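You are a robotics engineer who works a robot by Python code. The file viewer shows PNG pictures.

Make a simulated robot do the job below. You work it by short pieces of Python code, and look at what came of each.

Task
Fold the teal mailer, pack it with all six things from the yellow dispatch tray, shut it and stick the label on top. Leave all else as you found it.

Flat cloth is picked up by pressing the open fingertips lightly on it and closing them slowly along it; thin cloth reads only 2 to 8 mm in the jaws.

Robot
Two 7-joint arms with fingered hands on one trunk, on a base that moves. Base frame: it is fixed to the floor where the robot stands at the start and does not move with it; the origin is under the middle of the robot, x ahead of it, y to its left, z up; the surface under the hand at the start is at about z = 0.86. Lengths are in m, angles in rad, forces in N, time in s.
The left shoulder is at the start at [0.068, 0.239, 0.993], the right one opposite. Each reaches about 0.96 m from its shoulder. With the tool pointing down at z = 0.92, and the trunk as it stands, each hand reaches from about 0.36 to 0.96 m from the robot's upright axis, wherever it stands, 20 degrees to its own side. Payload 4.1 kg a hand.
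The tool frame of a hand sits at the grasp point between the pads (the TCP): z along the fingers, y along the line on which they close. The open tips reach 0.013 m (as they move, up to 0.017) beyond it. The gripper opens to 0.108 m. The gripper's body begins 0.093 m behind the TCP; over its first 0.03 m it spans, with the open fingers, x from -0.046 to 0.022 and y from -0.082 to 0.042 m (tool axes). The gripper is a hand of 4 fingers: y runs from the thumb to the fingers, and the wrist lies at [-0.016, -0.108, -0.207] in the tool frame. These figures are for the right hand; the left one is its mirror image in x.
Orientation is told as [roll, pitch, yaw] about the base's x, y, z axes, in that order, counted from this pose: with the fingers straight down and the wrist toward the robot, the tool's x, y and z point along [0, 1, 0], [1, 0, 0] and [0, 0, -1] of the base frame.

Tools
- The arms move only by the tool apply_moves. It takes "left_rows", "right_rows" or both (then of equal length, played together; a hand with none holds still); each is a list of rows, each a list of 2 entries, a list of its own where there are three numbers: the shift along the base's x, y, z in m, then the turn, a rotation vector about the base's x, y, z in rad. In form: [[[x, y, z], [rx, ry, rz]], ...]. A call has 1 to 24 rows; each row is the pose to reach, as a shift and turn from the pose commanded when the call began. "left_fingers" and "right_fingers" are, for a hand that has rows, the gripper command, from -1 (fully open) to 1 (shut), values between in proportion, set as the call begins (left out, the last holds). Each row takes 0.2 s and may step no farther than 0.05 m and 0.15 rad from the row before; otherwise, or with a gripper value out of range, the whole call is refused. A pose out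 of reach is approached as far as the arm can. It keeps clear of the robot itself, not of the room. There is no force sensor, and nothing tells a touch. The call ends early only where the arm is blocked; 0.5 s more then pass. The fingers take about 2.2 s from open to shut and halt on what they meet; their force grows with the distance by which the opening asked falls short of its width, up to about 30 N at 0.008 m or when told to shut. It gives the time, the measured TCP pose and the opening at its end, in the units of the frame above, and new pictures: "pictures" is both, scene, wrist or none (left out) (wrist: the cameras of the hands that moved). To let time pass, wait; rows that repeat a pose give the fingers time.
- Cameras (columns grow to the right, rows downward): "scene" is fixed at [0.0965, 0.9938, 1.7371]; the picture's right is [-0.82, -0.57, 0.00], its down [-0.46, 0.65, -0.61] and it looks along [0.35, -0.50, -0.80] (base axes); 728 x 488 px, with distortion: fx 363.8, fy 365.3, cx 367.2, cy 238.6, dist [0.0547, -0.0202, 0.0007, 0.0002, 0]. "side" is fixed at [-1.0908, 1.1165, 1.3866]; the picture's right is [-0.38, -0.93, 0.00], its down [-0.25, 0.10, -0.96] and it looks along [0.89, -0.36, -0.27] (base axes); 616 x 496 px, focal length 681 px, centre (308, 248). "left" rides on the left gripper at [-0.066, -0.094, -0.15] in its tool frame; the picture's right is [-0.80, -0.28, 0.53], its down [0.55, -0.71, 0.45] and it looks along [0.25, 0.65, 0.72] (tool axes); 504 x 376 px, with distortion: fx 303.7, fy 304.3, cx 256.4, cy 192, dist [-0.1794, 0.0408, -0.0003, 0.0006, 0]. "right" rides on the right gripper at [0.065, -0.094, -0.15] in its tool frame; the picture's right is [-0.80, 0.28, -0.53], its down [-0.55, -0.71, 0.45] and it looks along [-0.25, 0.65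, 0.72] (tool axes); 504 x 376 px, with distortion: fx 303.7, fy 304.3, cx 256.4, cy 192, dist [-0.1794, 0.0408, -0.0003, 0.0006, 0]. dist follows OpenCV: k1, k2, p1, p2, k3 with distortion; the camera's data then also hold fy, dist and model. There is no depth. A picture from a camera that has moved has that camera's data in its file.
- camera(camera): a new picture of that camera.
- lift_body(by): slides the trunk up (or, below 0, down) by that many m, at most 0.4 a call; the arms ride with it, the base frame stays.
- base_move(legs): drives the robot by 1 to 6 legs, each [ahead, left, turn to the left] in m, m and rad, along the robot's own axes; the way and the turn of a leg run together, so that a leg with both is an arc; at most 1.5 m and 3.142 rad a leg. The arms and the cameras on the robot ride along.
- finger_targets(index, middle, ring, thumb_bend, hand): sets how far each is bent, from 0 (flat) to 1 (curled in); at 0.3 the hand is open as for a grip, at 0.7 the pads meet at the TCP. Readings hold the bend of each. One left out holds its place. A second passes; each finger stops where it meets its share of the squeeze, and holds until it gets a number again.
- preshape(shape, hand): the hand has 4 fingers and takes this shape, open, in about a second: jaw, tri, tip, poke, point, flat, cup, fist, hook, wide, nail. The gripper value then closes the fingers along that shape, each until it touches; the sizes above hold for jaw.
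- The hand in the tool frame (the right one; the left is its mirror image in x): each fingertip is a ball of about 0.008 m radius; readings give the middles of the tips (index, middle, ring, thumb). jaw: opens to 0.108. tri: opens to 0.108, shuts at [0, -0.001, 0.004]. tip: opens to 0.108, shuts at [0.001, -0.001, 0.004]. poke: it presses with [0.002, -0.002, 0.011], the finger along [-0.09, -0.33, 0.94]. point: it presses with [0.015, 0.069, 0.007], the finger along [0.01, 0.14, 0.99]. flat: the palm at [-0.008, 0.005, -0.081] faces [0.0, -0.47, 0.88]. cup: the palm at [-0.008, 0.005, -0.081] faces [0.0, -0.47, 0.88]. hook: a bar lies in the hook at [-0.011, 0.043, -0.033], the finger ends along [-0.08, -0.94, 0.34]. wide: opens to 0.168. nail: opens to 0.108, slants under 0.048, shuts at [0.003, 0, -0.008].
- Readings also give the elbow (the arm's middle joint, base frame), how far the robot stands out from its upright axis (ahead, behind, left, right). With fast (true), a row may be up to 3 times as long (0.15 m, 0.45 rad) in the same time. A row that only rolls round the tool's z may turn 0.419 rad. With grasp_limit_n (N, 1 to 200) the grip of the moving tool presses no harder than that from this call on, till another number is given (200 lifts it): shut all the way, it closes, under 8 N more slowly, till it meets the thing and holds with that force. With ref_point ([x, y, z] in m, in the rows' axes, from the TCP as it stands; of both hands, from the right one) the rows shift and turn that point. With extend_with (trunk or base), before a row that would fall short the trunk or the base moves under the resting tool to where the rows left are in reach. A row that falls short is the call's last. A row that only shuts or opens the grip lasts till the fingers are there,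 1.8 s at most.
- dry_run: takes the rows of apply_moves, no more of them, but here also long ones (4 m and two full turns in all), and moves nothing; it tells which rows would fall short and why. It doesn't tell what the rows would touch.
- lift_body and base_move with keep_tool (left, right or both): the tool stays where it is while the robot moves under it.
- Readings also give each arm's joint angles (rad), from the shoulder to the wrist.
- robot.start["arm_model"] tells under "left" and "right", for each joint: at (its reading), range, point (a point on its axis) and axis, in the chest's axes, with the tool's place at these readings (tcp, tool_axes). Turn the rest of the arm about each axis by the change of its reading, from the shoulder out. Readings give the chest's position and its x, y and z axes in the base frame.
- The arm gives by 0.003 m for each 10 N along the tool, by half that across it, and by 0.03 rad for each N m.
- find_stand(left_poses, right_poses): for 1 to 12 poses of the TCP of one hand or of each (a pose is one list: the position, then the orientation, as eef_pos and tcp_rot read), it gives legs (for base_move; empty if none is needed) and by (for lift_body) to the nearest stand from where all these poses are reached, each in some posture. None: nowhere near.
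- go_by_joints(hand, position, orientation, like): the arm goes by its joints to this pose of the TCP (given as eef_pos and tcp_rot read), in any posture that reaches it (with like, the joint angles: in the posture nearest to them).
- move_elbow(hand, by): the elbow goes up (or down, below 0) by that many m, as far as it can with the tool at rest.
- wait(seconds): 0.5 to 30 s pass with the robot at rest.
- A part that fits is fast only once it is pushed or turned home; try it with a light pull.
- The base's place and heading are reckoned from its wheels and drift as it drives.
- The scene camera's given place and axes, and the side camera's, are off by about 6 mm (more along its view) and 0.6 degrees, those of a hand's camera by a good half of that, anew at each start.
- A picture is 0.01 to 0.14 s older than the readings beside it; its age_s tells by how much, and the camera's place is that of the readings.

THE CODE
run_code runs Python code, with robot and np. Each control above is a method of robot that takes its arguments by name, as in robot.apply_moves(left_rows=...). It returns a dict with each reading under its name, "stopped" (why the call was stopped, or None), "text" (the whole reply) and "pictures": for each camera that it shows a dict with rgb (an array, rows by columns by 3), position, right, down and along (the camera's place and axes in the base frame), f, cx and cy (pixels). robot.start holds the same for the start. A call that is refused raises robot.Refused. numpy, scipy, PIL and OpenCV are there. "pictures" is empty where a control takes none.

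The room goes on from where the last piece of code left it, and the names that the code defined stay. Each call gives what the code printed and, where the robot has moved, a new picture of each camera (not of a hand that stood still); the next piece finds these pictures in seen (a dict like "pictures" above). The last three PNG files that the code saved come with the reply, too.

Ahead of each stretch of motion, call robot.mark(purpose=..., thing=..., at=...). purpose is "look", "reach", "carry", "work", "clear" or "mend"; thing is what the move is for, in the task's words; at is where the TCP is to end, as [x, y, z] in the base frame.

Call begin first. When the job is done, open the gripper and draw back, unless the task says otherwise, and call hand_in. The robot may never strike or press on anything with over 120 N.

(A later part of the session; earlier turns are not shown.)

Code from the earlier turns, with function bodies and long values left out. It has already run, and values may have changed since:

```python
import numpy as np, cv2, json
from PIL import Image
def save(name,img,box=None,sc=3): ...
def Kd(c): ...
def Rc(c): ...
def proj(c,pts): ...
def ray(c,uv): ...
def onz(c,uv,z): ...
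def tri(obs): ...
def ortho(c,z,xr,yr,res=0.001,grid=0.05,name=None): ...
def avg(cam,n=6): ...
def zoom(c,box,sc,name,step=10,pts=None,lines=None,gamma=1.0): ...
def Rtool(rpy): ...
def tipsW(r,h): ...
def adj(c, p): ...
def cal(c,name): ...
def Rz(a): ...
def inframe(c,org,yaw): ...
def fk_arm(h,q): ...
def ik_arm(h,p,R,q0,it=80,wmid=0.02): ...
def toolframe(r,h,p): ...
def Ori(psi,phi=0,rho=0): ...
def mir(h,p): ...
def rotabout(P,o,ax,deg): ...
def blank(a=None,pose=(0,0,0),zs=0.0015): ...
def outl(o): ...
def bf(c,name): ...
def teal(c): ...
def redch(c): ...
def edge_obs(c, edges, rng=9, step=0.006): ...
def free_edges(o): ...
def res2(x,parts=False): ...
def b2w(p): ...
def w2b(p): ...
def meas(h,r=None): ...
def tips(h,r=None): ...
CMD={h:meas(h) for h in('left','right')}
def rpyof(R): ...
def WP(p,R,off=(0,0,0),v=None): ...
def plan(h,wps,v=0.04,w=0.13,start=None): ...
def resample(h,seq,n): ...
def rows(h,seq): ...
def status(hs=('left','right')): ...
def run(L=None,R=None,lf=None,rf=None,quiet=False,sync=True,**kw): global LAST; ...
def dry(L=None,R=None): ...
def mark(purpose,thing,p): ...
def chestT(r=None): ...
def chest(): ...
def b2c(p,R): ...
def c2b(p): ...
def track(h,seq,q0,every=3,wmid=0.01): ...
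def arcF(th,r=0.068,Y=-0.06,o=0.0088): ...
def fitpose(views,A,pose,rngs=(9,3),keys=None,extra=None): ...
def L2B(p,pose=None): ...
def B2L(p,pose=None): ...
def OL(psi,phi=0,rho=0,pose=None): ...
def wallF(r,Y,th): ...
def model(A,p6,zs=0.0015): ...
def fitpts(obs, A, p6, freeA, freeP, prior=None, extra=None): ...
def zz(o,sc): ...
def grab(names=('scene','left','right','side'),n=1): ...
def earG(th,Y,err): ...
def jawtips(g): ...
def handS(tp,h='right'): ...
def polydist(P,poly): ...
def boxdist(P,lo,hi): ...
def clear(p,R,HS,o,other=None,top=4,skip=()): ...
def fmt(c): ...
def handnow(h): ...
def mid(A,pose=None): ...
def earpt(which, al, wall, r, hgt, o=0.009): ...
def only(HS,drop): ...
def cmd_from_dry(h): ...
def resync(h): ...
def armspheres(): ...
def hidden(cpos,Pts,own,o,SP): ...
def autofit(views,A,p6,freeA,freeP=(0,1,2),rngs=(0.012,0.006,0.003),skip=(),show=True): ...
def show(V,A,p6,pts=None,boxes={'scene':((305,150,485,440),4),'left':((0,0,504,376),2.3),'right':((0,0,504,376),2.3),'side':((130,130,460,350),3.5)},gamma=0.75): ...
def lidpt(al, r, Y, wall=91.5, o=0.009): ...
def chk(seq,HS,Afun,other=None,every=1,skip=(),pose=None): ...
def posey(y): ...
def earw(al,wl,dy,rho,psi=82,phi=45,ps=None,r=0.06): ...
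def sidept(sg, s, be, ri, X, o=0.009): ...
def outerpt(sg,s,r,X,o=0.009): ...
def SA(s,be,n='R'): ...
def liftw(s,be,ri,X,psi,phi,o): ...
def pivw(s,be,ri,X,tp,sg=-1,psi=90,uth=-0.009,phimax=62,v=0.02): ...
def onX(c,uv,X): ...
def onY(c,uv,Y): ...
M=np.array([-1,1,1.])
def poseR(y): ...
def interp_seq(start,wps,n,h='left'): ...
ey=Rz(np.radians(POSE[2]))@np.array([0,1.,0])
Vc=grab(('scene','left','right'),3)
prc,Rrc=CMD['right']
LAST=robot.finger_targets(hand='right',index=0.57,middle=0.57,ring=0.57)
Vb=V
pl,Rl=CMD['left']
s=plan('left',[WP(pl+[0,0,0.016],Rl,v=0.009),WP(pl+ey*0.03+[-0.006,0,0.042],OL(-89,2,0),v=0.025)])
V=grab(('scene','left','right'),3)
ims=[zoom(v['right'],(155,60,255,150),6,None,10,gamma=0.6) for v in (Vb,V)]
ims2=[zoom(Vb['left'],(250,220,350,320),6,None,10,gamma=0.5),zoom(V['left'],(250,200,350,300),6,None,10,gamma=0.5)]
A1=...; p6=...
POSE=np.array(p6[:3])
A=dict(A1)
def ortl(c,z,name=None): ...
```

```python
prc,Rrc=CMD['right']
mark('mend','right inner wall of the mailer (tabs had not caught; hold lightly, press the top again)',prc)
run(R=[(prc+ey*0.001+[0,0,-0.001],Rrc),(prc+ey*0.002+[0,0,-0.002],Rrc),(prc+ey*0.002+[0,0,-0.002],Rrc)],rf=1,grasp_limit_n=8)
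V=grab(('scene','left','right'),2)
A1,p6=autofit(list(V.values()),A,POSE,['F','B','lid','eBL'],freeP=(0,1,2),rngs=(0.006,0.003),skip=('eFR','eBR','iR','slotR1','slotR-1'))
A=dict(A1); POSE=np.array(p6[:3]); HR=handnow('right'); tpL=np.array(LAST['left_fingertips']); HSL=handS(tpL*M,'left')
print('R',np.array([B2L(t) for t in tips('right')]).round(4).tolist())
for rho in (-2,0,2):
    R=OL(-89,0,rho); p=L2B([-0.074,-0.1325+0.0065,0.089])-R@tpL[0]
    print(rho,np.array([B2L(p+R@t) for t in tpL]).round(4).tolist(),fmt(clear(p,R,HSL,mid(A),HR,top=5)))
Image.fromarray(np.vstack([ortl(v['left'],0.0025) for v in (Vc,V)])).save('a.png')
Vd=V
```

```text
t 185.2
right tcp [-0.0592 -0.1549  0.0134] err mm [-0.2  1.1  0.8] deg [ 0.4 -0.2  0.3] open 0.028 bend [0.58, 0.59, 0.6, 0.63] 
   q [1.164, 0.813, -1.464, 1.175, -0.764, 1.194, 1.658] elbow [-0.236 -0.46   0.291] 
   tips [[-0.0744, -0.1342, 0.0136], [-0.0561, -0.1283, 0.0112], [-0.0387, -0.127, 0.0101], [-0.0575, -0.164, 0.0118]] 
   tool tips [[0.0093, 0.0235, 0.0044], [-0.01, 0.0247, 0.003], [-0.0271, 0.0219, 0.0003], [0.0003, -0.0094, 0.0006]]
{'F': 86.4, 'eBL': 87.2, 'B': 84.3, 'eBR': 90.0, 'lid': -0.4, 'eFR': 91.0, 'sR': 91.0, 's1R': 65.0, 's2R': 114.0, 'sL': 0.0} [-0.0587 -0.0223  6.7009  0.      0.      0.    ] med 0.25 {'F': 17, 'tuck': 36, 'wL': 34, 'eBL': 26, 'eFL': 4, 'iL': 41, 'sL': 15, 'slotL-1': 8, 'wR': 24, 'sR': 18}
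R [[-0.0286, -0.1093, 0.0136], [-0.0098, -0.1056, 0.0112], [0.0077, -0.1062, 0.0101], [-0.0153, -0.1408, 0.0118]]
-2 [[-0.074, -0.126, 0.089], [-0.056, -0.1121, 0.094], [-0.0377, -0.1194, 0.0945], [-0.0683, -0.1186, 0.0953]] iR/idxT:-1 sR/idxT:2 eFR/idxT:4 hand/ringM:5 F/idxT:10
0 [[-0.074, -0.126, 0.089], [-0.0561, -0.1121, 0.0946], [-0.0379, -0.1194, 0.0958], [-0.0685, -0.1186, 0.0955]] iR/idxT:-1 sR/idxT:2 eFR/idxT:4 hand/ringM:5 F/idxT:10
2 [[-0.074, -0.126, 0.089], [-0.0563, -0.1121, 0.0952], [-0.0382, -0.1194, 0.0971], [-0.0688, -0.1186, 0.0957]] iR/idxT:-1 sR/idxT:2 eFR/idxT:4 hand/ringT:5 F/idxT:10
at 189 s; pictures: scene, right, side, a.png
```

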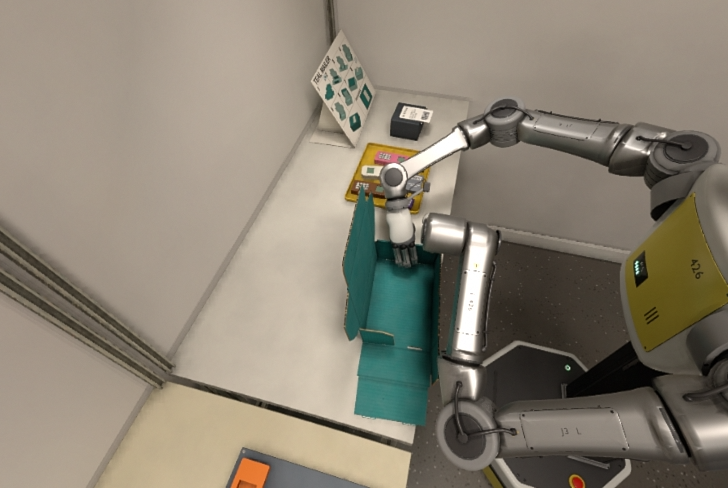

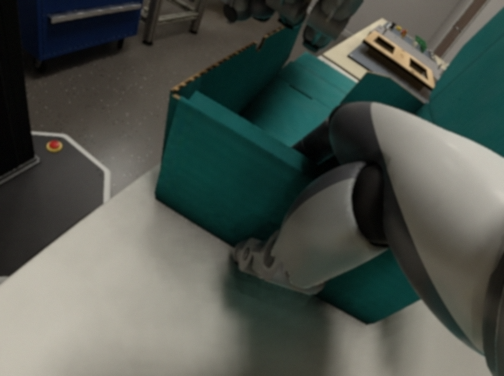

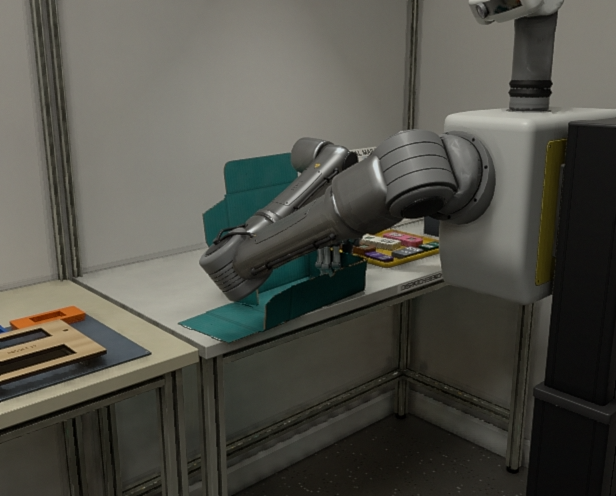

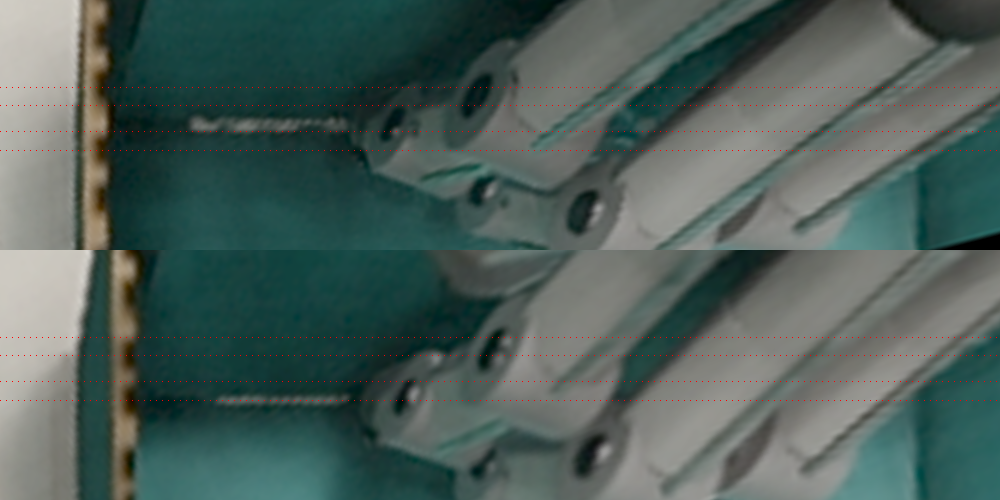

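```python
LAST=robot.wait(seconds=0.5); status(('right',))
print('R',np.array([B2L(t) for t in tips('right')]).round(4).tolist())
V=grab(('scene','left','right'),3)
Image.fromarray(np.vstack([ortl(v['left'],0.0025) for v in (Vc,Vd,V)])).save('a.png')
zoom(V['left'],(200,215,340,345),8,'b.png',10,gamma=0.5,pts=list(tips('right')));
```

```text
right tcp [-0.0579 -0.1569  0.015 ] err mm [ 1.1 -0.9  2.4] deg [ 0.5 -0.4  0.1] open 0.0153 bend [0.62, 0.63, 0.63, 0.66] 
   q [1.164, 0.815, -1.463, 1.175, -0.764, 1.194, 1.655] elbow [-0.238 -0.461  0.292] 
   tips [[-0.0713, -0.1404, 0.0147], [-0.0539, -0.1369, 0.0116], [-0.0371, -0.1327, 0.0118], [-0.058, -0.1642, 0.0122]] 
   tool tips [[0.0086, 0.0189, 0.0042], [-0.0094, 0.018, 0.0036], [-0.0263, 0.0183, 0.0], [0.0013, -0.0074, 0.0023]]
R [[-0.0263, -0.1158, 0.0147], [-0.0086, -0.1143, 0.0116], [0.0086, -0.1121, 0.0118], [-0.0158, -0.141, 0.0122]]
at 196 s; pictures: scene, side, a.png, b.png
```

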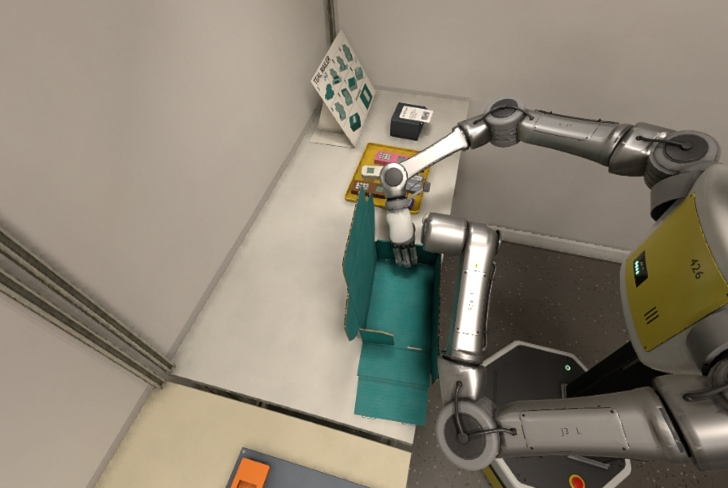

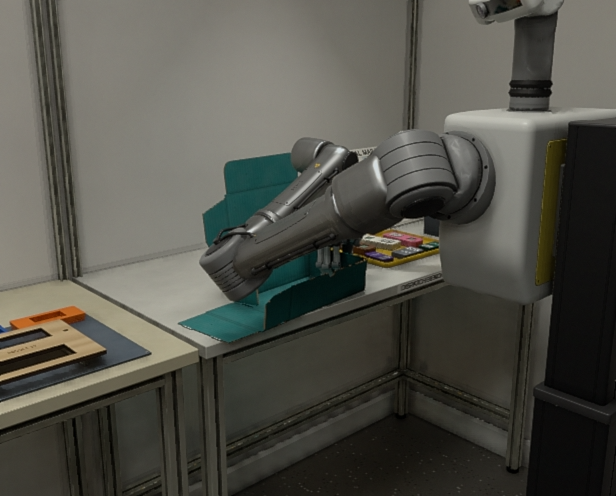

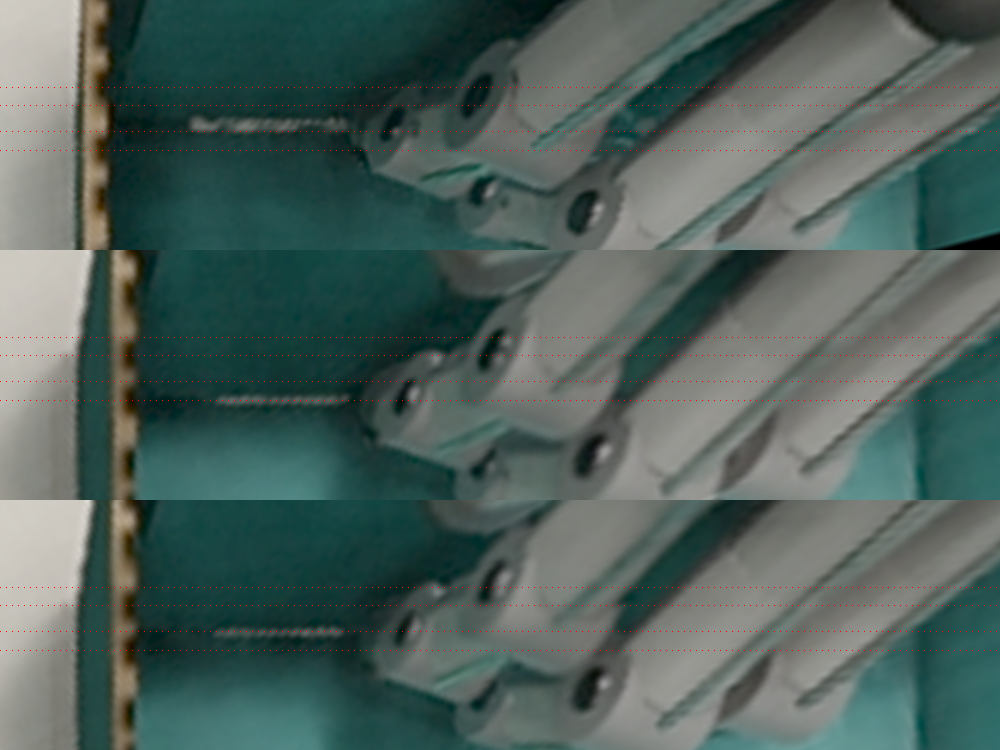

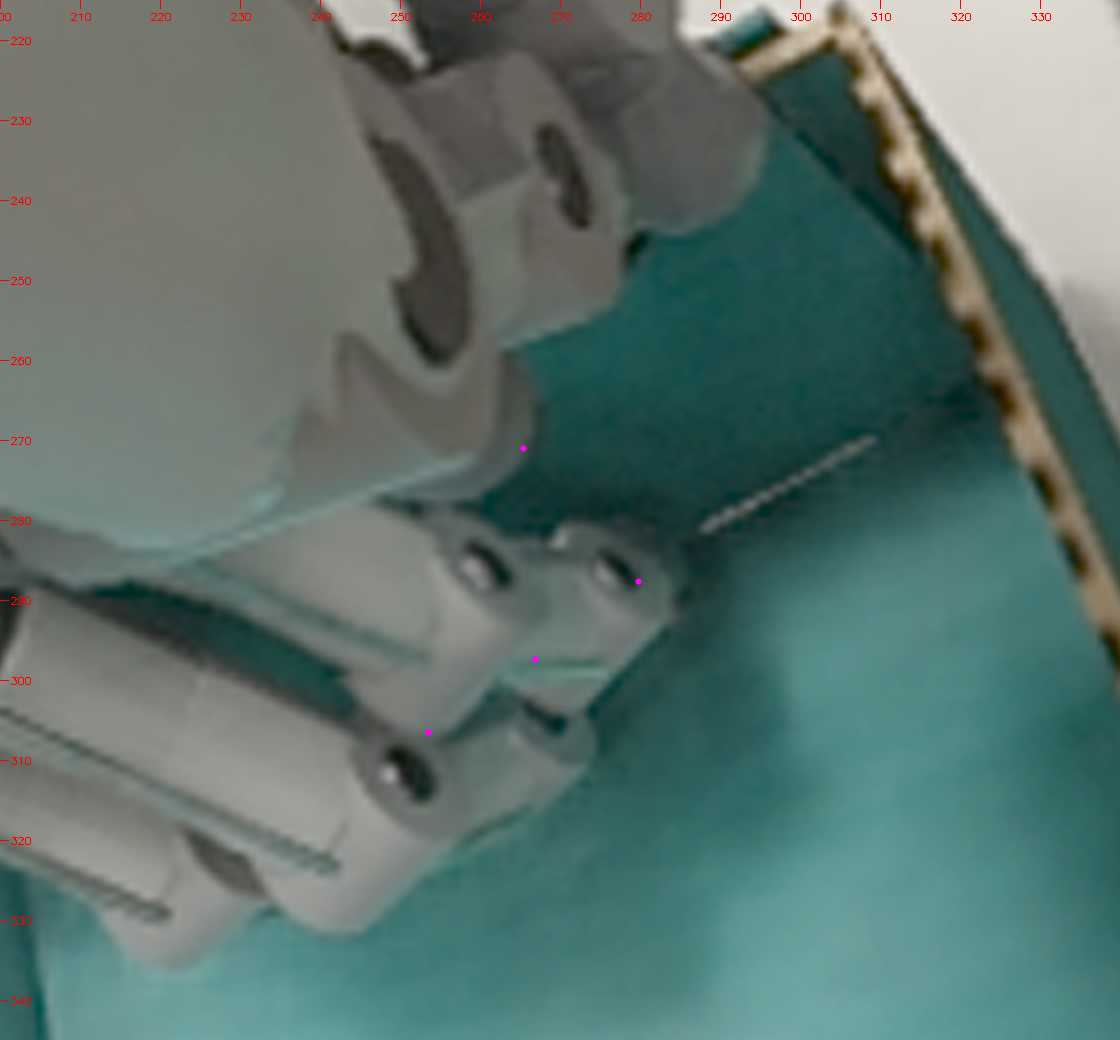

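```python
prc,Rrc=CMD['right']
RL=OL(-89,0,-1); pT=L2B([-0.0745,-0.1325+0.0062,0.0895])-RL@tpL[0]
sL=plan('left',[WP(pT+[0,0,0.012],RL,v=0.014)])
run(R=[(prc+[0,0,0.002],Rrc),(prc+[0,0,0.004],Rrc)]+[(prc+[0,0,0.004],Rrc)],rf=1,grasp_limit_n=14,quiet=True)
run(L=sL,grasp_limit_n=200); status(('right',))
print('R',np.array([B2L(t) for t in tips('right')]).round(4).tolist()); print('L',np.array([B2L(t) for t in tips('left')]).round(4).tolist())
Ve=grab(('scene','left','right'),2)
Image.fromarray(np.vstack([ortl(v['left'],0.0025) for v in (Vc,V,Ve)])).save('a.png')
zoom(Ve['right'],(150,20,350,180),6,'b.png',10,gamma=0.6,pts=[L2B([-0.081,-0.1325+u,0.083]) for u in (0.0,0.005)]+list(tips('left')));
```

```text
t 200.6
left tcp [-0.1099 -0.144   0.1091] err mm [1.1 2.1 1.2] deg [ 0.2  0.1 -0.2] open 0.0 bend [0.66, 0.74, 0.71, 0.76] 
   q [0.991, 0.347, -0.846, 1.923, 1.124, -1.391, 0.042] elbow [-0.23   0.254  0.184] 
   tips [[-0.1217, -0.1536, 0.1028], [-0.1008, -0.1365, 0.11], [-0.0817, -0.1436, 0.1089], [-0.1129, -0.1508, 0.1107]] 
   tool tips [[-0.0128, 0.008, 0.0065], [0.01, -0.0063, -0.0011], [0.028, 0.0033, -0.0003], [-0.0039, 0.0063, -0.0016]]
right tcp [-0.0577 -0.1563  0.0165] err mm [ 1.3 -0.3 -0.1] deg [ 0.3 -0.   0.1] open 0.0107 bend [0.62, 0.64, 0.66, 0.72] 
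   q [1.169, 0.815, -1.466, 1.176, -0.766, 1.196, 1.667] elbow [-0.238 -0.459  0.291] 
   tips [[-0.0719, -0.1406, 0.0167], [-0.0544, -0.1373, 0.0124], [-0.0357, -0.1358, 0.0127], [-0.0596, -0.1605, 0.0147]] 
   tool tips [[0.0097, 0.0184, 0.0039], [-0.0086, 0.0172, 0.0043], [-0.0267, 0.0145, -0.0001], [0.0024, -0.0039, 0.0019]]
R [[-0.0269, -0.1159, 0.0167], [-0.0091, -0.1147, 0.0124], [0.0097, -0.1153, 0.0127], [-0.017, -0.1371, 0.0147]]
L [[-0.0778, -0.123, 0.1028], [-0.0551, -0.1084, 0.11], [-0.037, -0.1178, 0.1089], [-0.0688, -0.1212, 0.1107]]
at 204 s; pictures: scene, left, side, a.png, b.png
```

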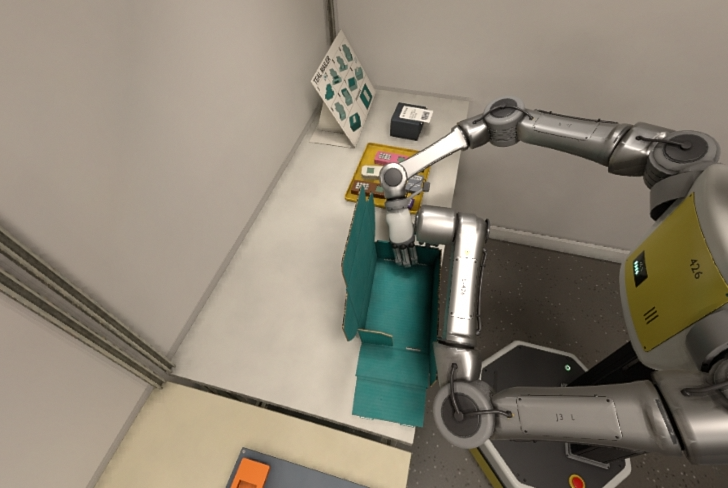

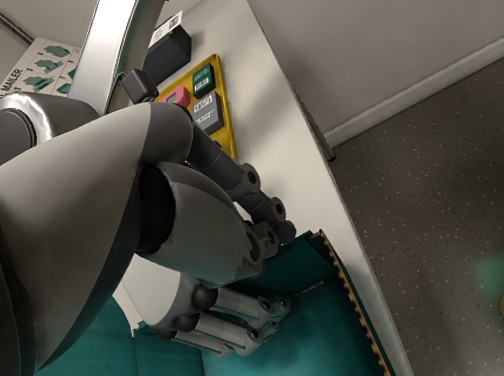

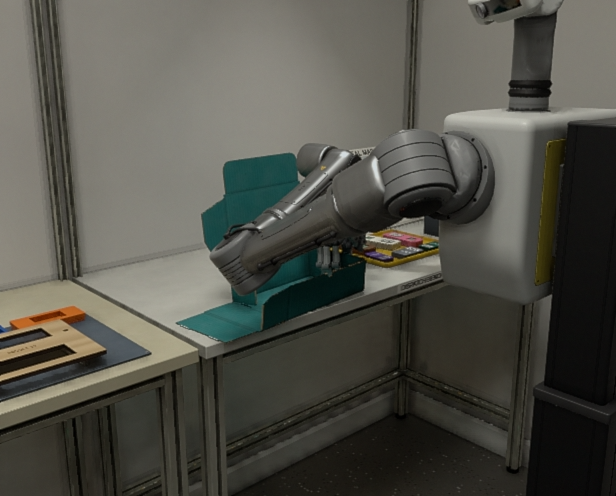

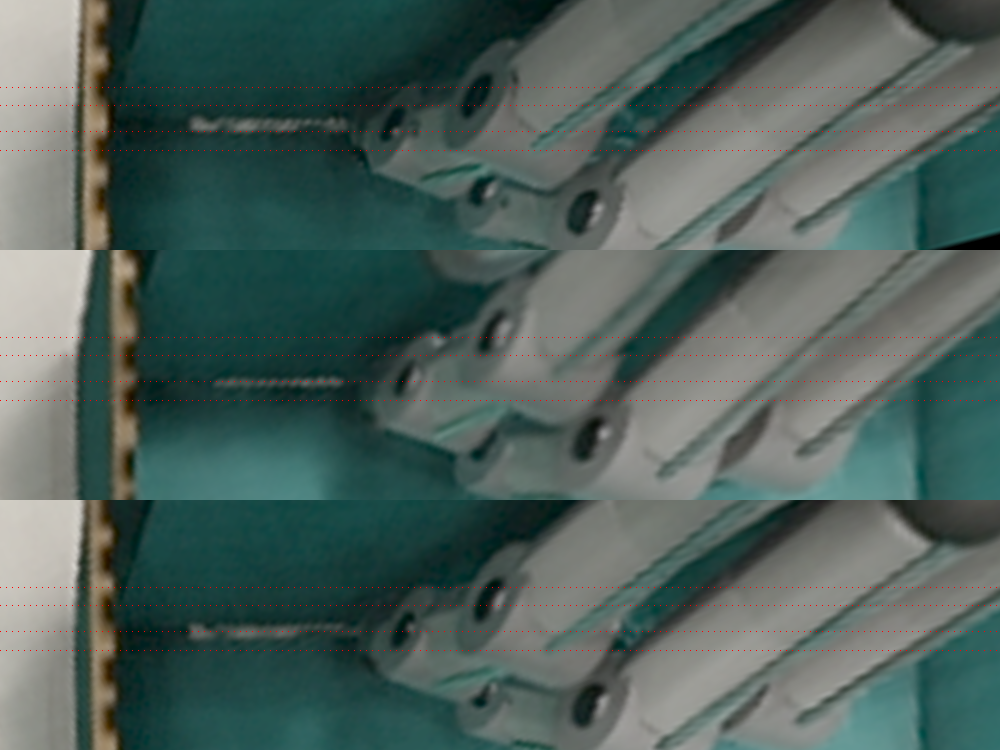

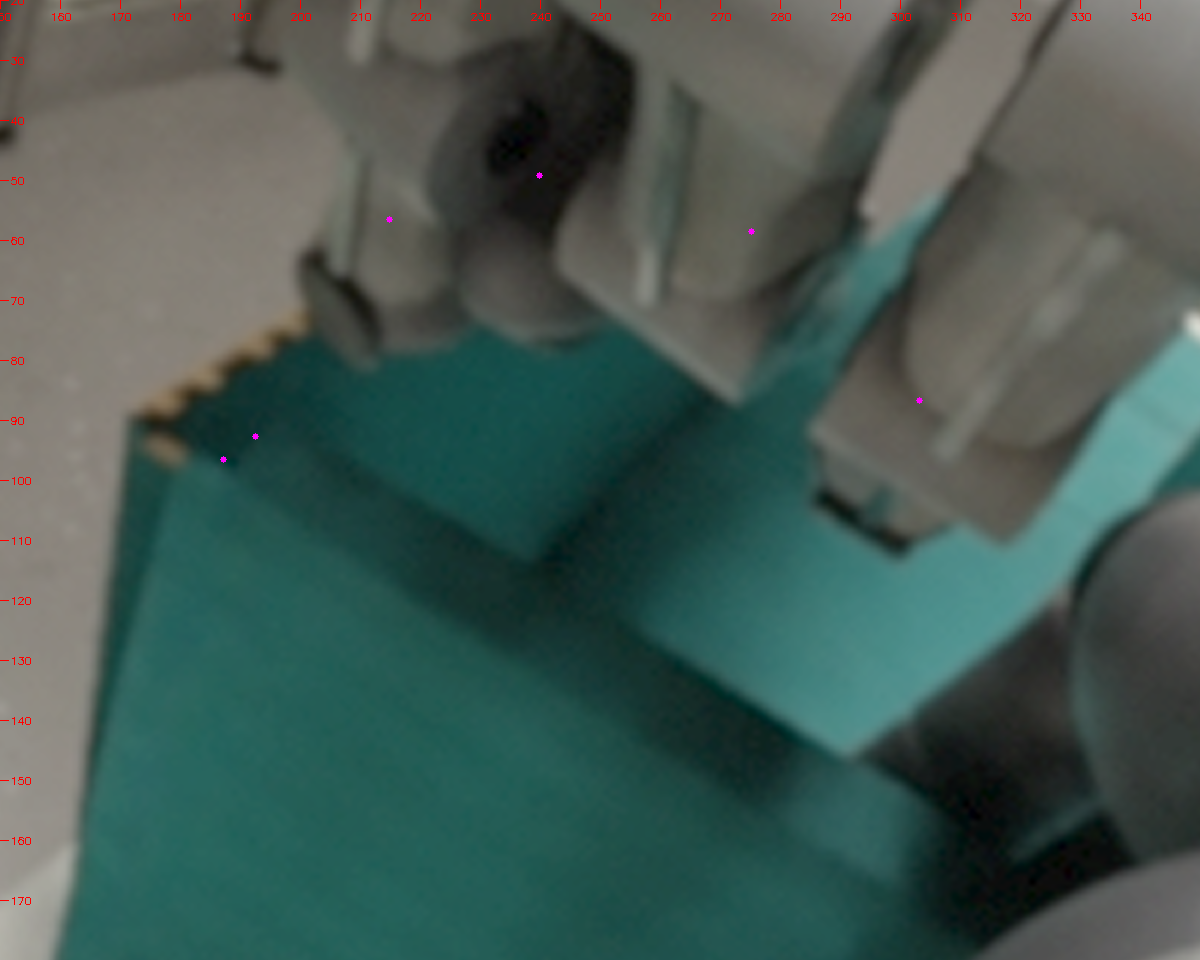

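```python
A1,p6=autofit(list(Ve.values()),A,POSE,['F','B','lid','eBL'],freeP=(0,1,2),rngs=(0.006,0.003),skip=('eFR','eBR','iR','slotR1','slotR-1'))
POSE=np.array(p6[:3]); tpL=np.array(LAST['left_fingertips']); iL=(tpL[0]+np.array([-0.0105,0.005,0.005]))/2
RL=OL(-89,0,-1); pT=L2B([-0.073,-0.1325+0.006,0.0895])-RL@iL
sL=plan('left',[WP(pT+[0,0,0.002],RL,v=0.006),WP(pT+ey*0.001+[0,0,-0.019],RL,v=0.006)]); sL.append(sL[-1])
mark('work','top of the right wall (press down, tabs into the slots)',sL[-1][0])
run(L=sL); status(('right',))
print('L',np.array([B2L(t) for t in tips('left')]).round(4).tolist())
Vf=grab(('scene','left','right'),2)
Image.fromarray(np.vstack([ortl(v['left'],0.0025) for v in (Vc,Ve,Vf)])).save('a.png')
ims=[zoom(v['right'],(155,60,335,180),4,None,10,gamma=0.5) for v in (Ve,Vf)]
ims2=[zoom(v['left'],(250,215,350,315),7.2,None,10,gamma=0.5) for v in (Vc,Vf)]
Image.fromarray(np.vstack([np.hstack(ims),np.hstack(ims2)])).save('b.png')
```

```text
{'F': 86.3, 'eBL': 87.2, 'B': 84.2, 'eBR': 90.0, 'lid': -0.1, 'eFR': 91.0, 'sR': 91.0, 's1R': 65.0, 's2R': 114.0, 'sL': 0.0} [-0.0582 -0.0199  6.043   0.      0.      0.    ] med 0.23 {'F': 3, 'tuck': 38, 'wL': 35, 'eBL': 26, 'eFL': 3, 'iL': 27, 'sL': 10, 'slotL-1': 8, 'wR': 25, 'sR': 17}
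t 206.8
left tcp [-0.1054 -0.1465  0.095 ] err mm [ 1.4 -2.  18.9] deg [-1.4  0.7  0.1] open 0.0 bend [0.67, 0.74, 0.71, 0.76] 
   q [0.965, 0.344, -0.85, 1.887, 1.126, -1.346, -0.007] elbow [-0.236  0.258  0.172] 
   tips [[-0.118, -0.1547, 0.0904], [-0.0962, -0.139, 0.0956], [-0.0772, -0.1463, 0.0945], [-0.1084, -0.1532, 0.0968]] 
   tool tips [[-0.0134, 0.0065, 0.0052], [0.01, -0.0063, -0.0011], [0.028, 0.0033, -0.0003], [-0.0039, 0.0063, -0.0016]]
right tcp [-0.0584 -0.1554  0.0177] err mm [0.7 0.6 1.1] deg [ 0.1 -0.1  0.1] open 0.0103 bend [0.62, 0.64, 0.66, 0.73] 
   q [1.169, 0.808, -1.468, 1.164, -0.764, 1.199, 1.662] elbow [-0.236 -0.457  0.293] 
   tips [[-0.0716, -0.139, 0.0165], [-0.053, -0.1374, 0.0144], [-0.0363, -0.1349, 0.0138], [-0.0602, -0.1597, 0.0159]] 
   tool tips [[0.0083, 0.0187, 0.005], [-0.0102, 0.0159, 0.003], [-0.0267, 0.0145, -0.0001], [0.0024, -0.0039, 0.0019]]
L [[-0.0737, -0.1278, 0.0904], [-0.0503, -0.1144, 0.0956], [-0.0322, -0.1237, 0.0945], [-0.064, -0.1273, 0.0968]]
at 210 s; pictures: scene, left, side, a.png, b.png
```

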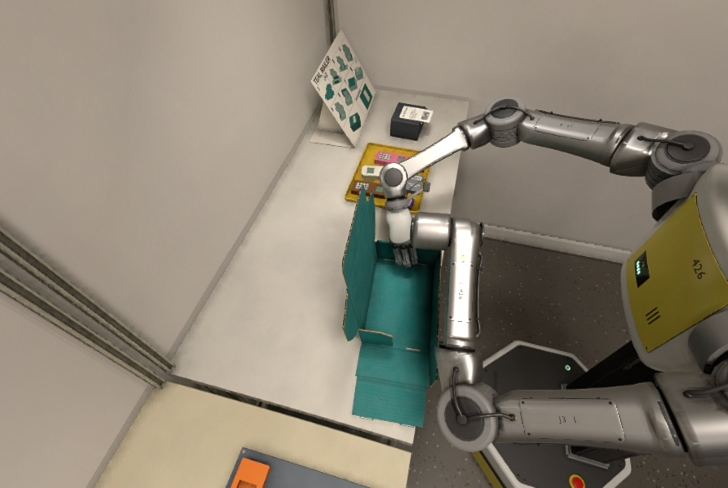

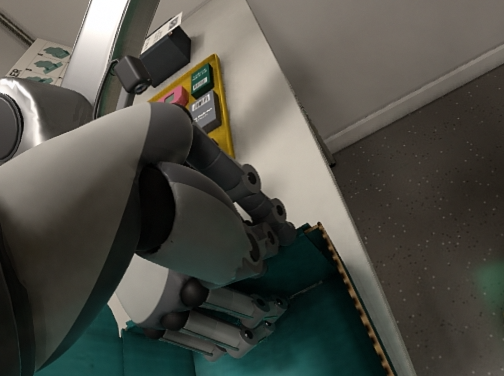

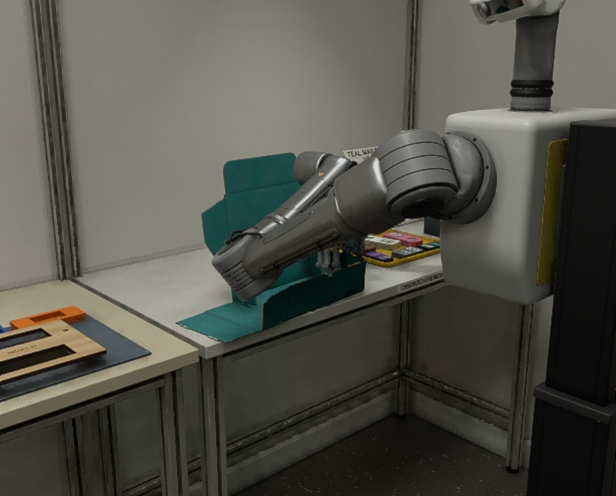

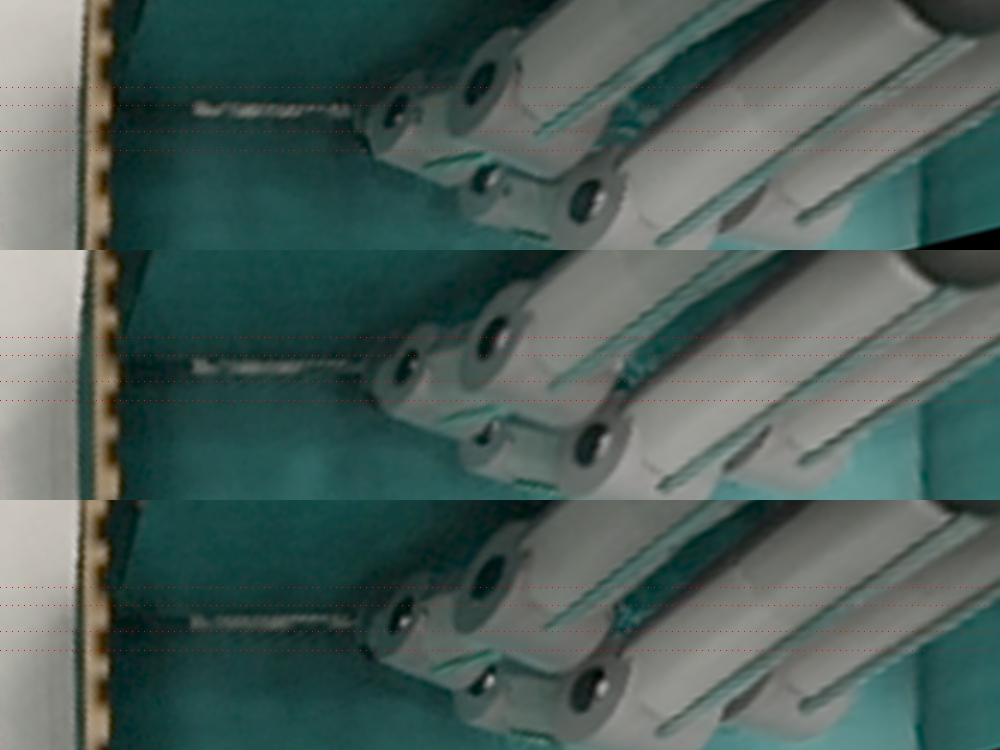

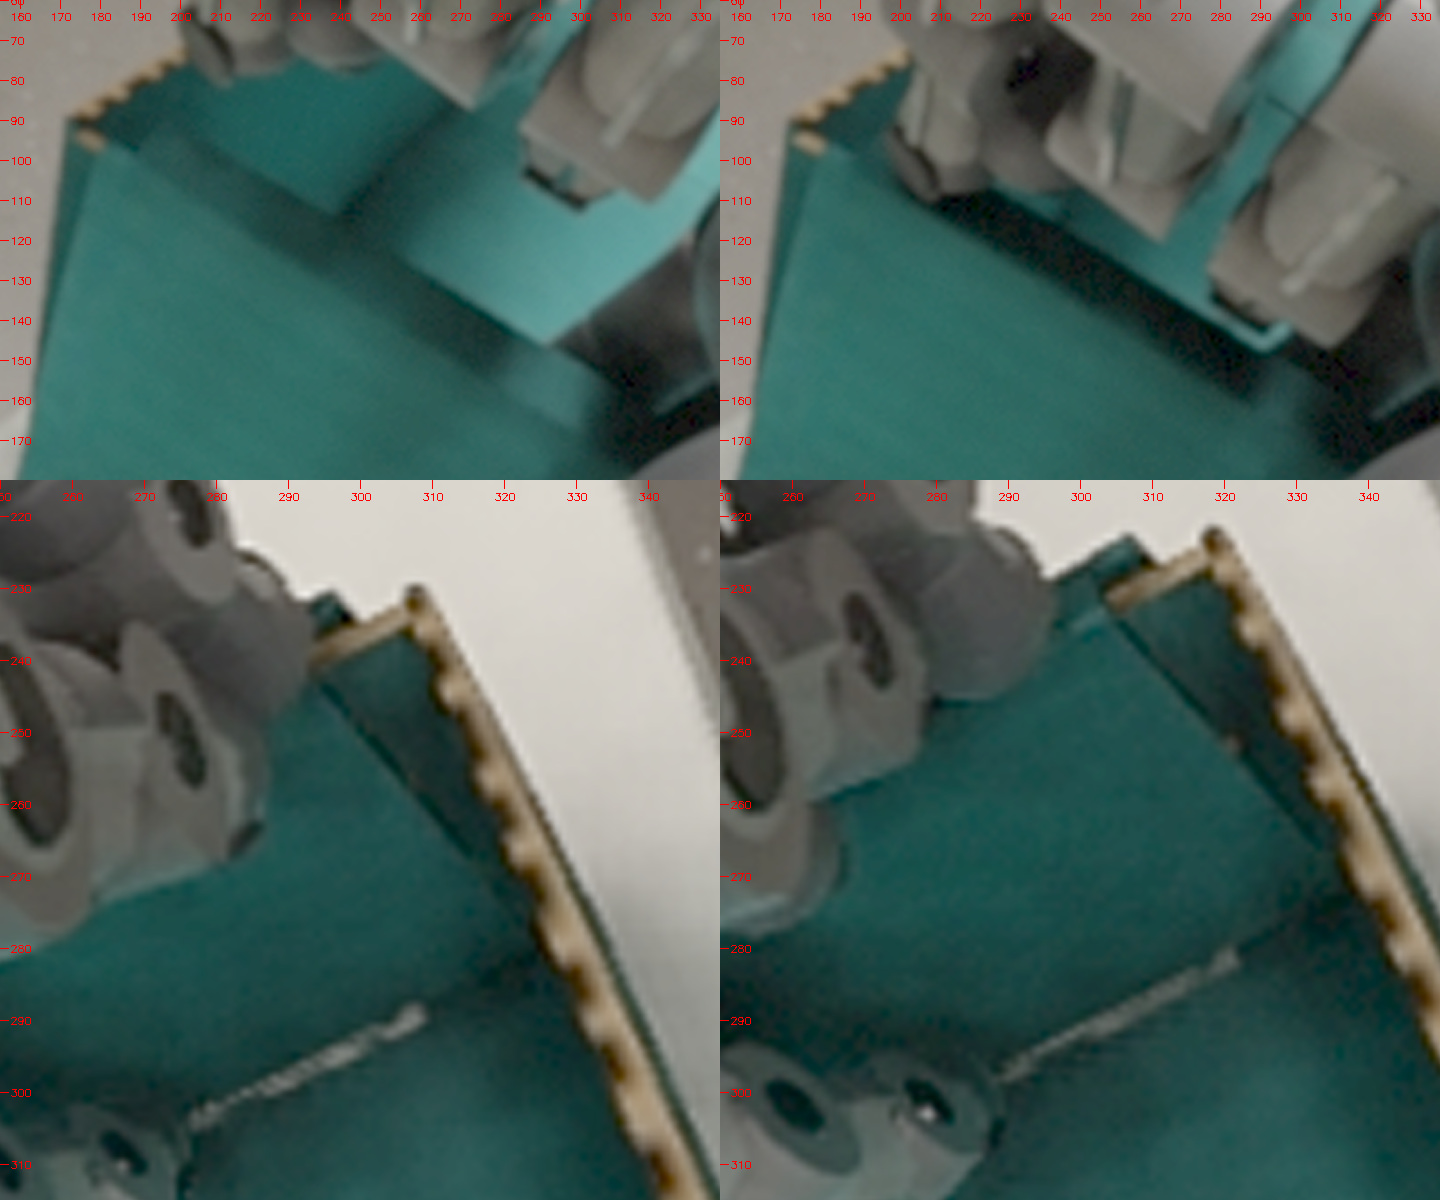

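```python
pl,Rl=CMD['left']; run(L=[(pl+[0,0,0.007],Rl),(pl+[0,0,0.013],Rl)],quiet=True)
for nm,v in (('Vc',Vc),('Vb',Vb),('Ve',Ve),('Vf',Vf)):
    print(nm,end=' '); autofit([v['scene']],dict(A,lid=0,B=89 if nm=='Vc' else 85),POSE,['B'],freeP=(0,1,2),rngs=(0.012,0.006,0.003),skip=('eFR','eBR','iR','slotR1','slotR-1','F','eFL','sR'))
ims=[zoom(v['right'],(255,120,325,180),8,None,10,gamma=0.45) for v in (Vc,Vb,Ve,Vf)]
Image.fromarray(np.vstack([np.hstack(ims[:2]),np.hstack(ims[2:])])).save('a.png')
ims=[zoom(v['left'],(95,270,185,360),6,None,10,gamma=0.5) for v in (Vc,Vb,Ve,Vf)]
Image.fromarray(np.vstack([np.hstack(ims[:2]),np.hstack(ims[2:])])).save('b.png')
```

```text
Vc {'F': 86.4, 'eBL': 87.2, 'B': 90.8, 'eBR': 90.0, 'lid': 0.0, 'eFR': 91.0, 'sR': 91.0, 's1R': 65.0, 's2R': 114.0, 'sL': 0.0} [-0.0591 -0.0216  7.2129  0.      0.      0.    ] med 0.26 {'tuck': 6, 'wL': 5, 'eBL': 20, 'iL': 27, 'sL': 10, 'slotL-1': 8, 'wR': 1}
Vb {'F': 86.4, 'eBL': 87.2, 'B': 84.0, 'eBR': 90.0, 'lid': 0.0, 'eFR': 91.0, 'sR': 91.0, 's1R': 65.0, 's2R': 114.0, 'sL': 0.0} [-0.0597 -0.0217  6.6448  0.      0.      0.    ] med 0.23 {'tuck': 38, 'wL': 21, 'eBL': 23, 'iL': 27, 'sL': 10, 'slotL-1': 8, 'wR': 21}
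Ve {'F': 86.4, 'eBL': 87.2, 'B': 84.2, 'eBR': 90.0, 'lid': 0.0, 'eFR': 91.0, 'sR': 91.0, 's1R': 65.0, 's2R': 114.0, 'sL': 0.0} [-0.0579 -0.0201  6.007   0.      0.      0.    ] med 0.23 {'tuck': 37, 'wL': 22, 'eBL': 23, 'iL': 27, 'sL': 10, 'slotL-1': 8, 'wR': 21}
Vf {'F': 86.4, 'eBL': 87.2, 'B': 84.4, 'eBR': 90.0, 'lid': 0.0, 'eFR': 91.0, 'sR': 91.0, 's1R': 65.0, 's2R': 114.0, 'sL': 0.0} [-0.0578 -0.02    6.0146  0.      0.      0.    ] med 0.24 {'tuck': 36, 'wL': 21, 'eBL': 21, 'iL': 27, 'sL': 10, 'slotL-1': 8, 'wR': 21}
at 213 s; pictures: scene, side, a.png, b.png
```

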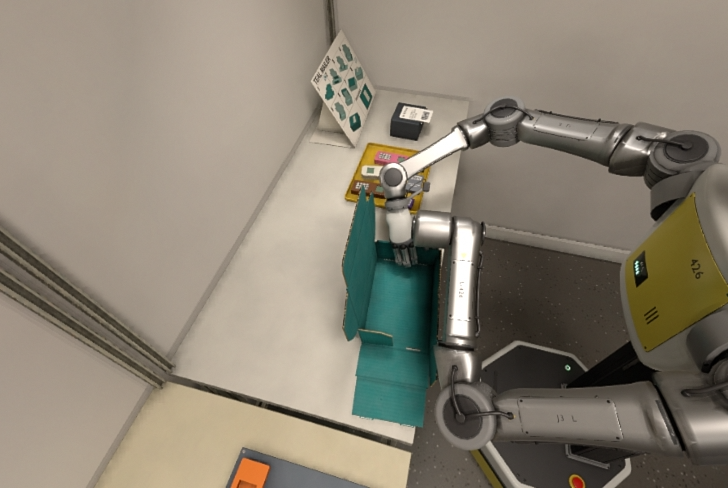

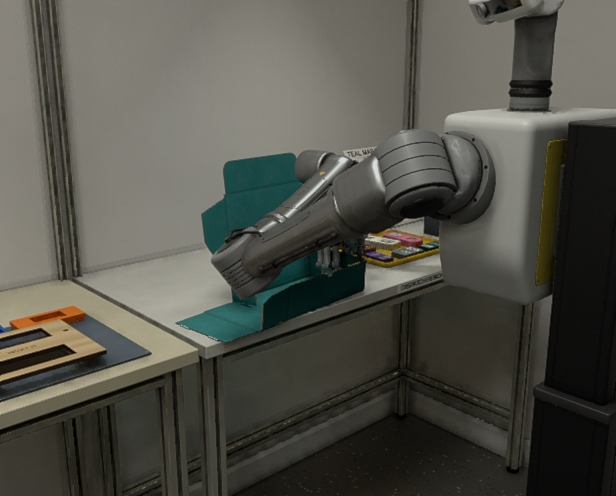

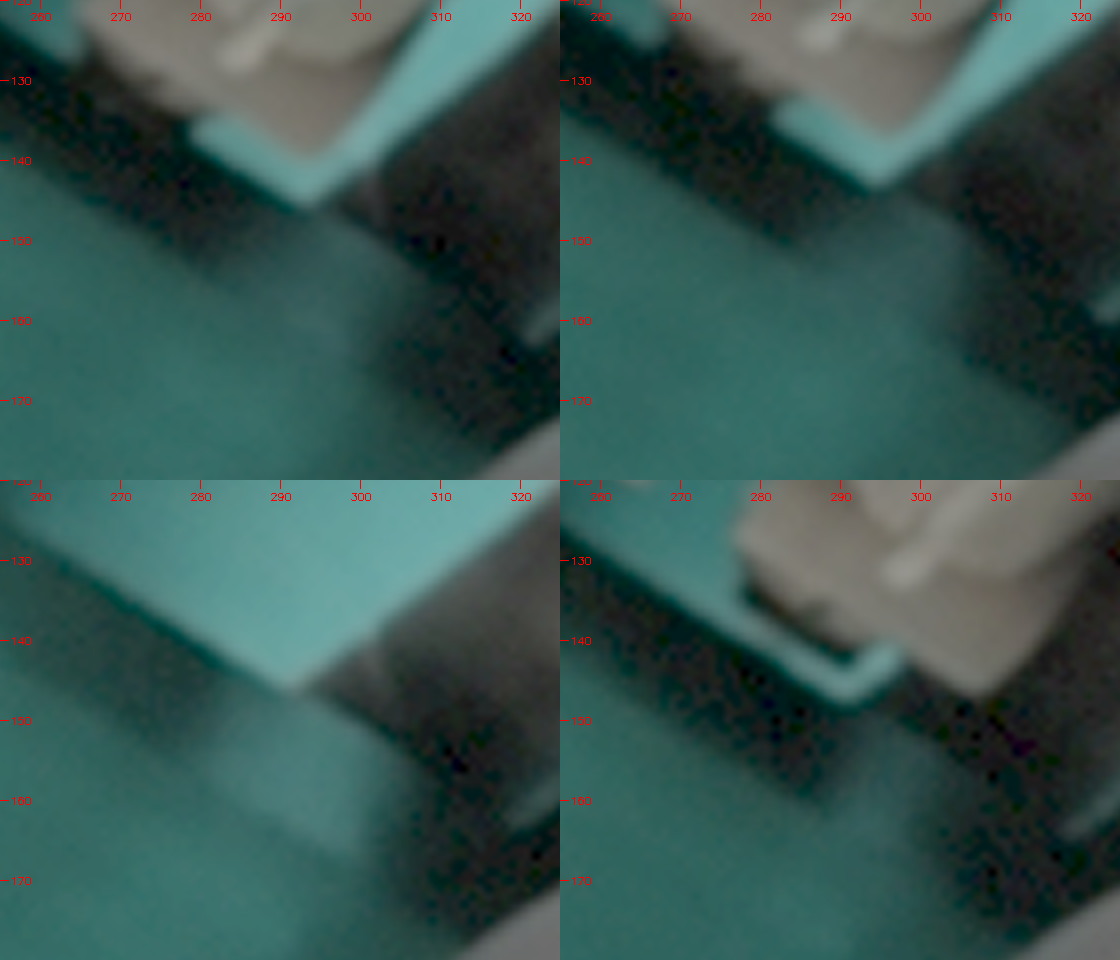

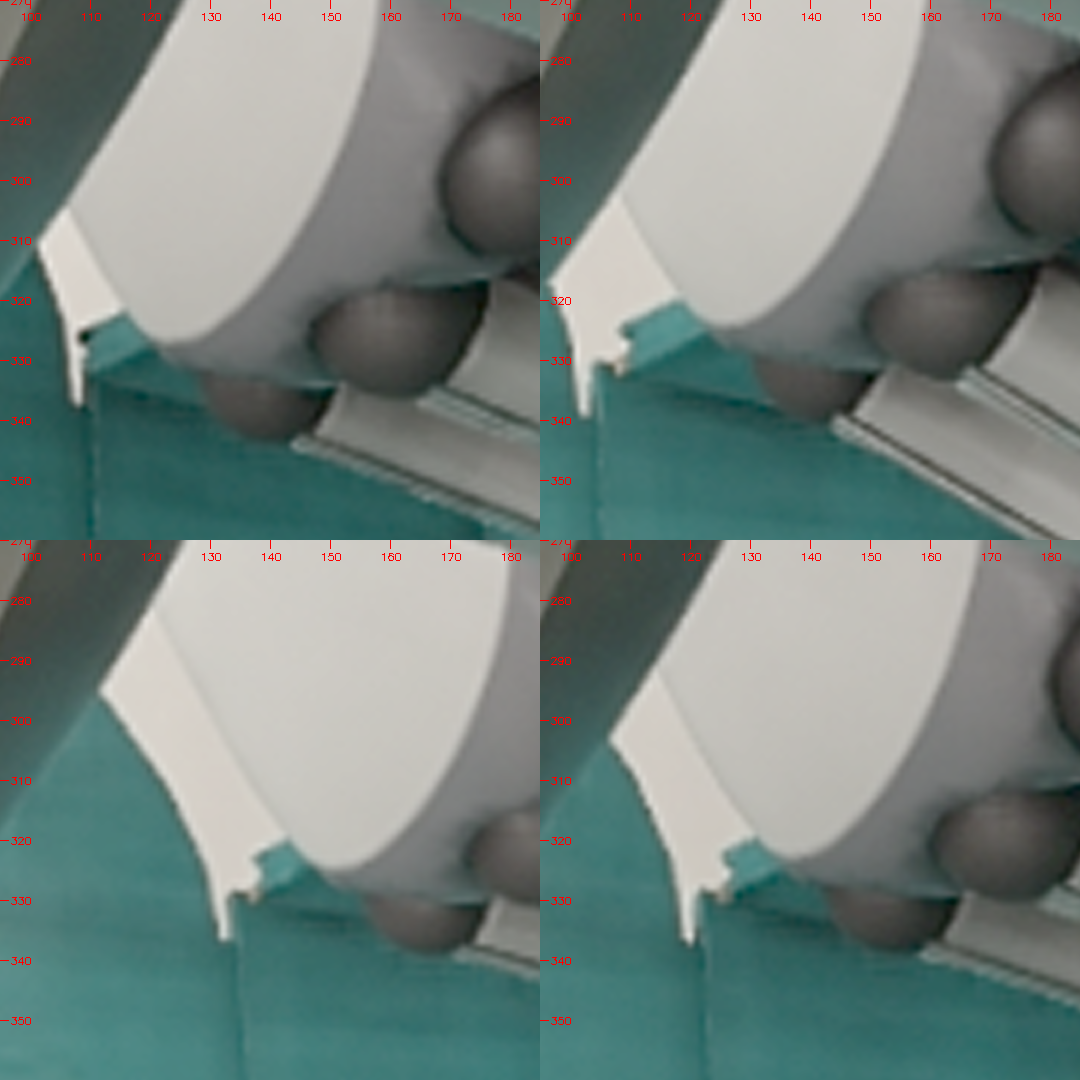

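```python
def band(c):
    # apparent width of the top strip in the right camera, as a picture in the wall's plane
    X,Z=np.meshgrid(np.arange(-0.1,0.0,0.0001),np.arange(0.10,0.068,-0.0001)); Pw=np.stack([X,np.full_like(X,-0.1336),Z],-1)@Rz(np.radians(POSE[2])).T+[POSE[0],POSE[1],0]
    uv=proj(c,Pw).astype(np.float32); return cv2.remap((255*(np.asarray(c['rgb'])/255.)**0.5).astype(np.uint8),uv[...,0],uv[...,1],cv2.INTER_CUBIC)
pl,Rl=CMD['left']; prc,Rrc=CMD['right']
sL=[(pl+[0,0,-d],Rl) for d in (0.006,0.011,0.013,0.015,0.017,0.017)]
sR=[(prc+ey*a+[0,0,d],Rrc) for a,d in ((0,0),(0,0),(0.001,0.001),(0.002,0.003),(0.003,0.005),(0.003,0.005))]
run(L=sL[:2],quiet=True)
run(L=sL[2:],R=sR[2:],rf=0.4,grasp_limit_n=200)
print('L',np.array([B2L(t) for t in tips('left')]).round(4).tolist()); print('R',np.array([B2L(t) for t in tips('right')]).round(4).tolist())
Vg=grab(('scene','left','right'),2)
Image.fromarray(np.vstack([band(v['right']) for v in (Ve,Vf,Vg)])).save('a.png')
ims2=[zoom(v['left'],(250,205,350,315),7,None,10,gamma=0.5) for v in (Vf,Vg)]
Image.fromarray(np.hstack(ims2)).save('b.png')
autofit([Vg['scene']],dict(A,lid=0,B=85),POSE,['B'],freeP=(0,1,2),rngs=(0.012,0.006,0.003),skip=('eFR','eBR','iR','slotR1','slotR-1','F','eFL','sR'));
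```

```text
t 218.7
left tcp [-0.1065 -0.1507  0.0923] err mm [ 0.3 -6.2 20.2] deg [-1.6  0.4 -0.1] open 0.0 bend [0.67, 0.75, 0.71, 0.77] 
   q [0.965, 0.337, -0.857, 1.876, 1.122, -1.339, -0.01] elbow [-0.235  0.255  0.171] 
   tips [[-0.1175, -0.1599, 0.0881], [-0.0963, -0.1423, 0.0936], [-0.0787, -0.1502, 0.0927], [-0.1099, -0.1572, 0.0946]] 
   tool tips [[-0.0119, 0.0077, 0.0047], [0.0111, -0.007, -0.0018], [0.0276, 0.0029, -0.0011], [-0.0042, 0.0061, -0.002]]
right tcp [-0.06   -0.1542  0.0219] err mm [-0.6 -1.2  0.3] deg [0.1 0.1 0.1] open 0.0357 bend [0.56, 0.57, 0.58, 0.57] 
   q [1.176, 0.806, -1.468, 1.162, -0.763, 1.204, 1.67] elbow [-0.237 -0.455  0.293] 
   tips [[-0.0751, -0.1311, 0.0224], [-0.0574, -0.128, 0.0193], [-0.0398, -0.1238, 0.018], [-0.0531, -0.1777, 0.0152]] 
   tool tips [[0.0087, 0.0258, 0.0042], [-0.0094, 0.0245, 0.0033], [-0.0274, 0.0244, 0.0008], [-0.0022, -0.0251, 0.0037]]
L [[-0.0737, -0.133, 0.0881], [-0.0507, -0.1177, 0.0936], [-0.0341, -0.1274, 0.0927], [-0.0658, -0.1311, 0.0946]]
R [[-0.0285, -0.1088, 0.0224], [-0.0106, -0.1075, 0.0193], [0.0074, -0.1053, 0.018], [-0.0116, -0.1575, 0.0152]]
{'F': 86.4, 'eBL': 87.2, 'B': 84.5, 'eBR': 90.0, 'lid': 0.0, 'eFR': 91.0, 'sR': 91.0, 's1R': 65.0, 's2R': 114.0, 'sL': 0.0} [-0.0575 -0.0195  5.9216  0.      0.      0.    ] med 0.23 {'tuck': 38, 'wL': 21, 'eBL': 22, 'iL': 27, 'sL': 10, 'slotL-1': 8, 'wR': 21}
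at 219 s; pictures: scene, right, left, side, a.png, b.png
```

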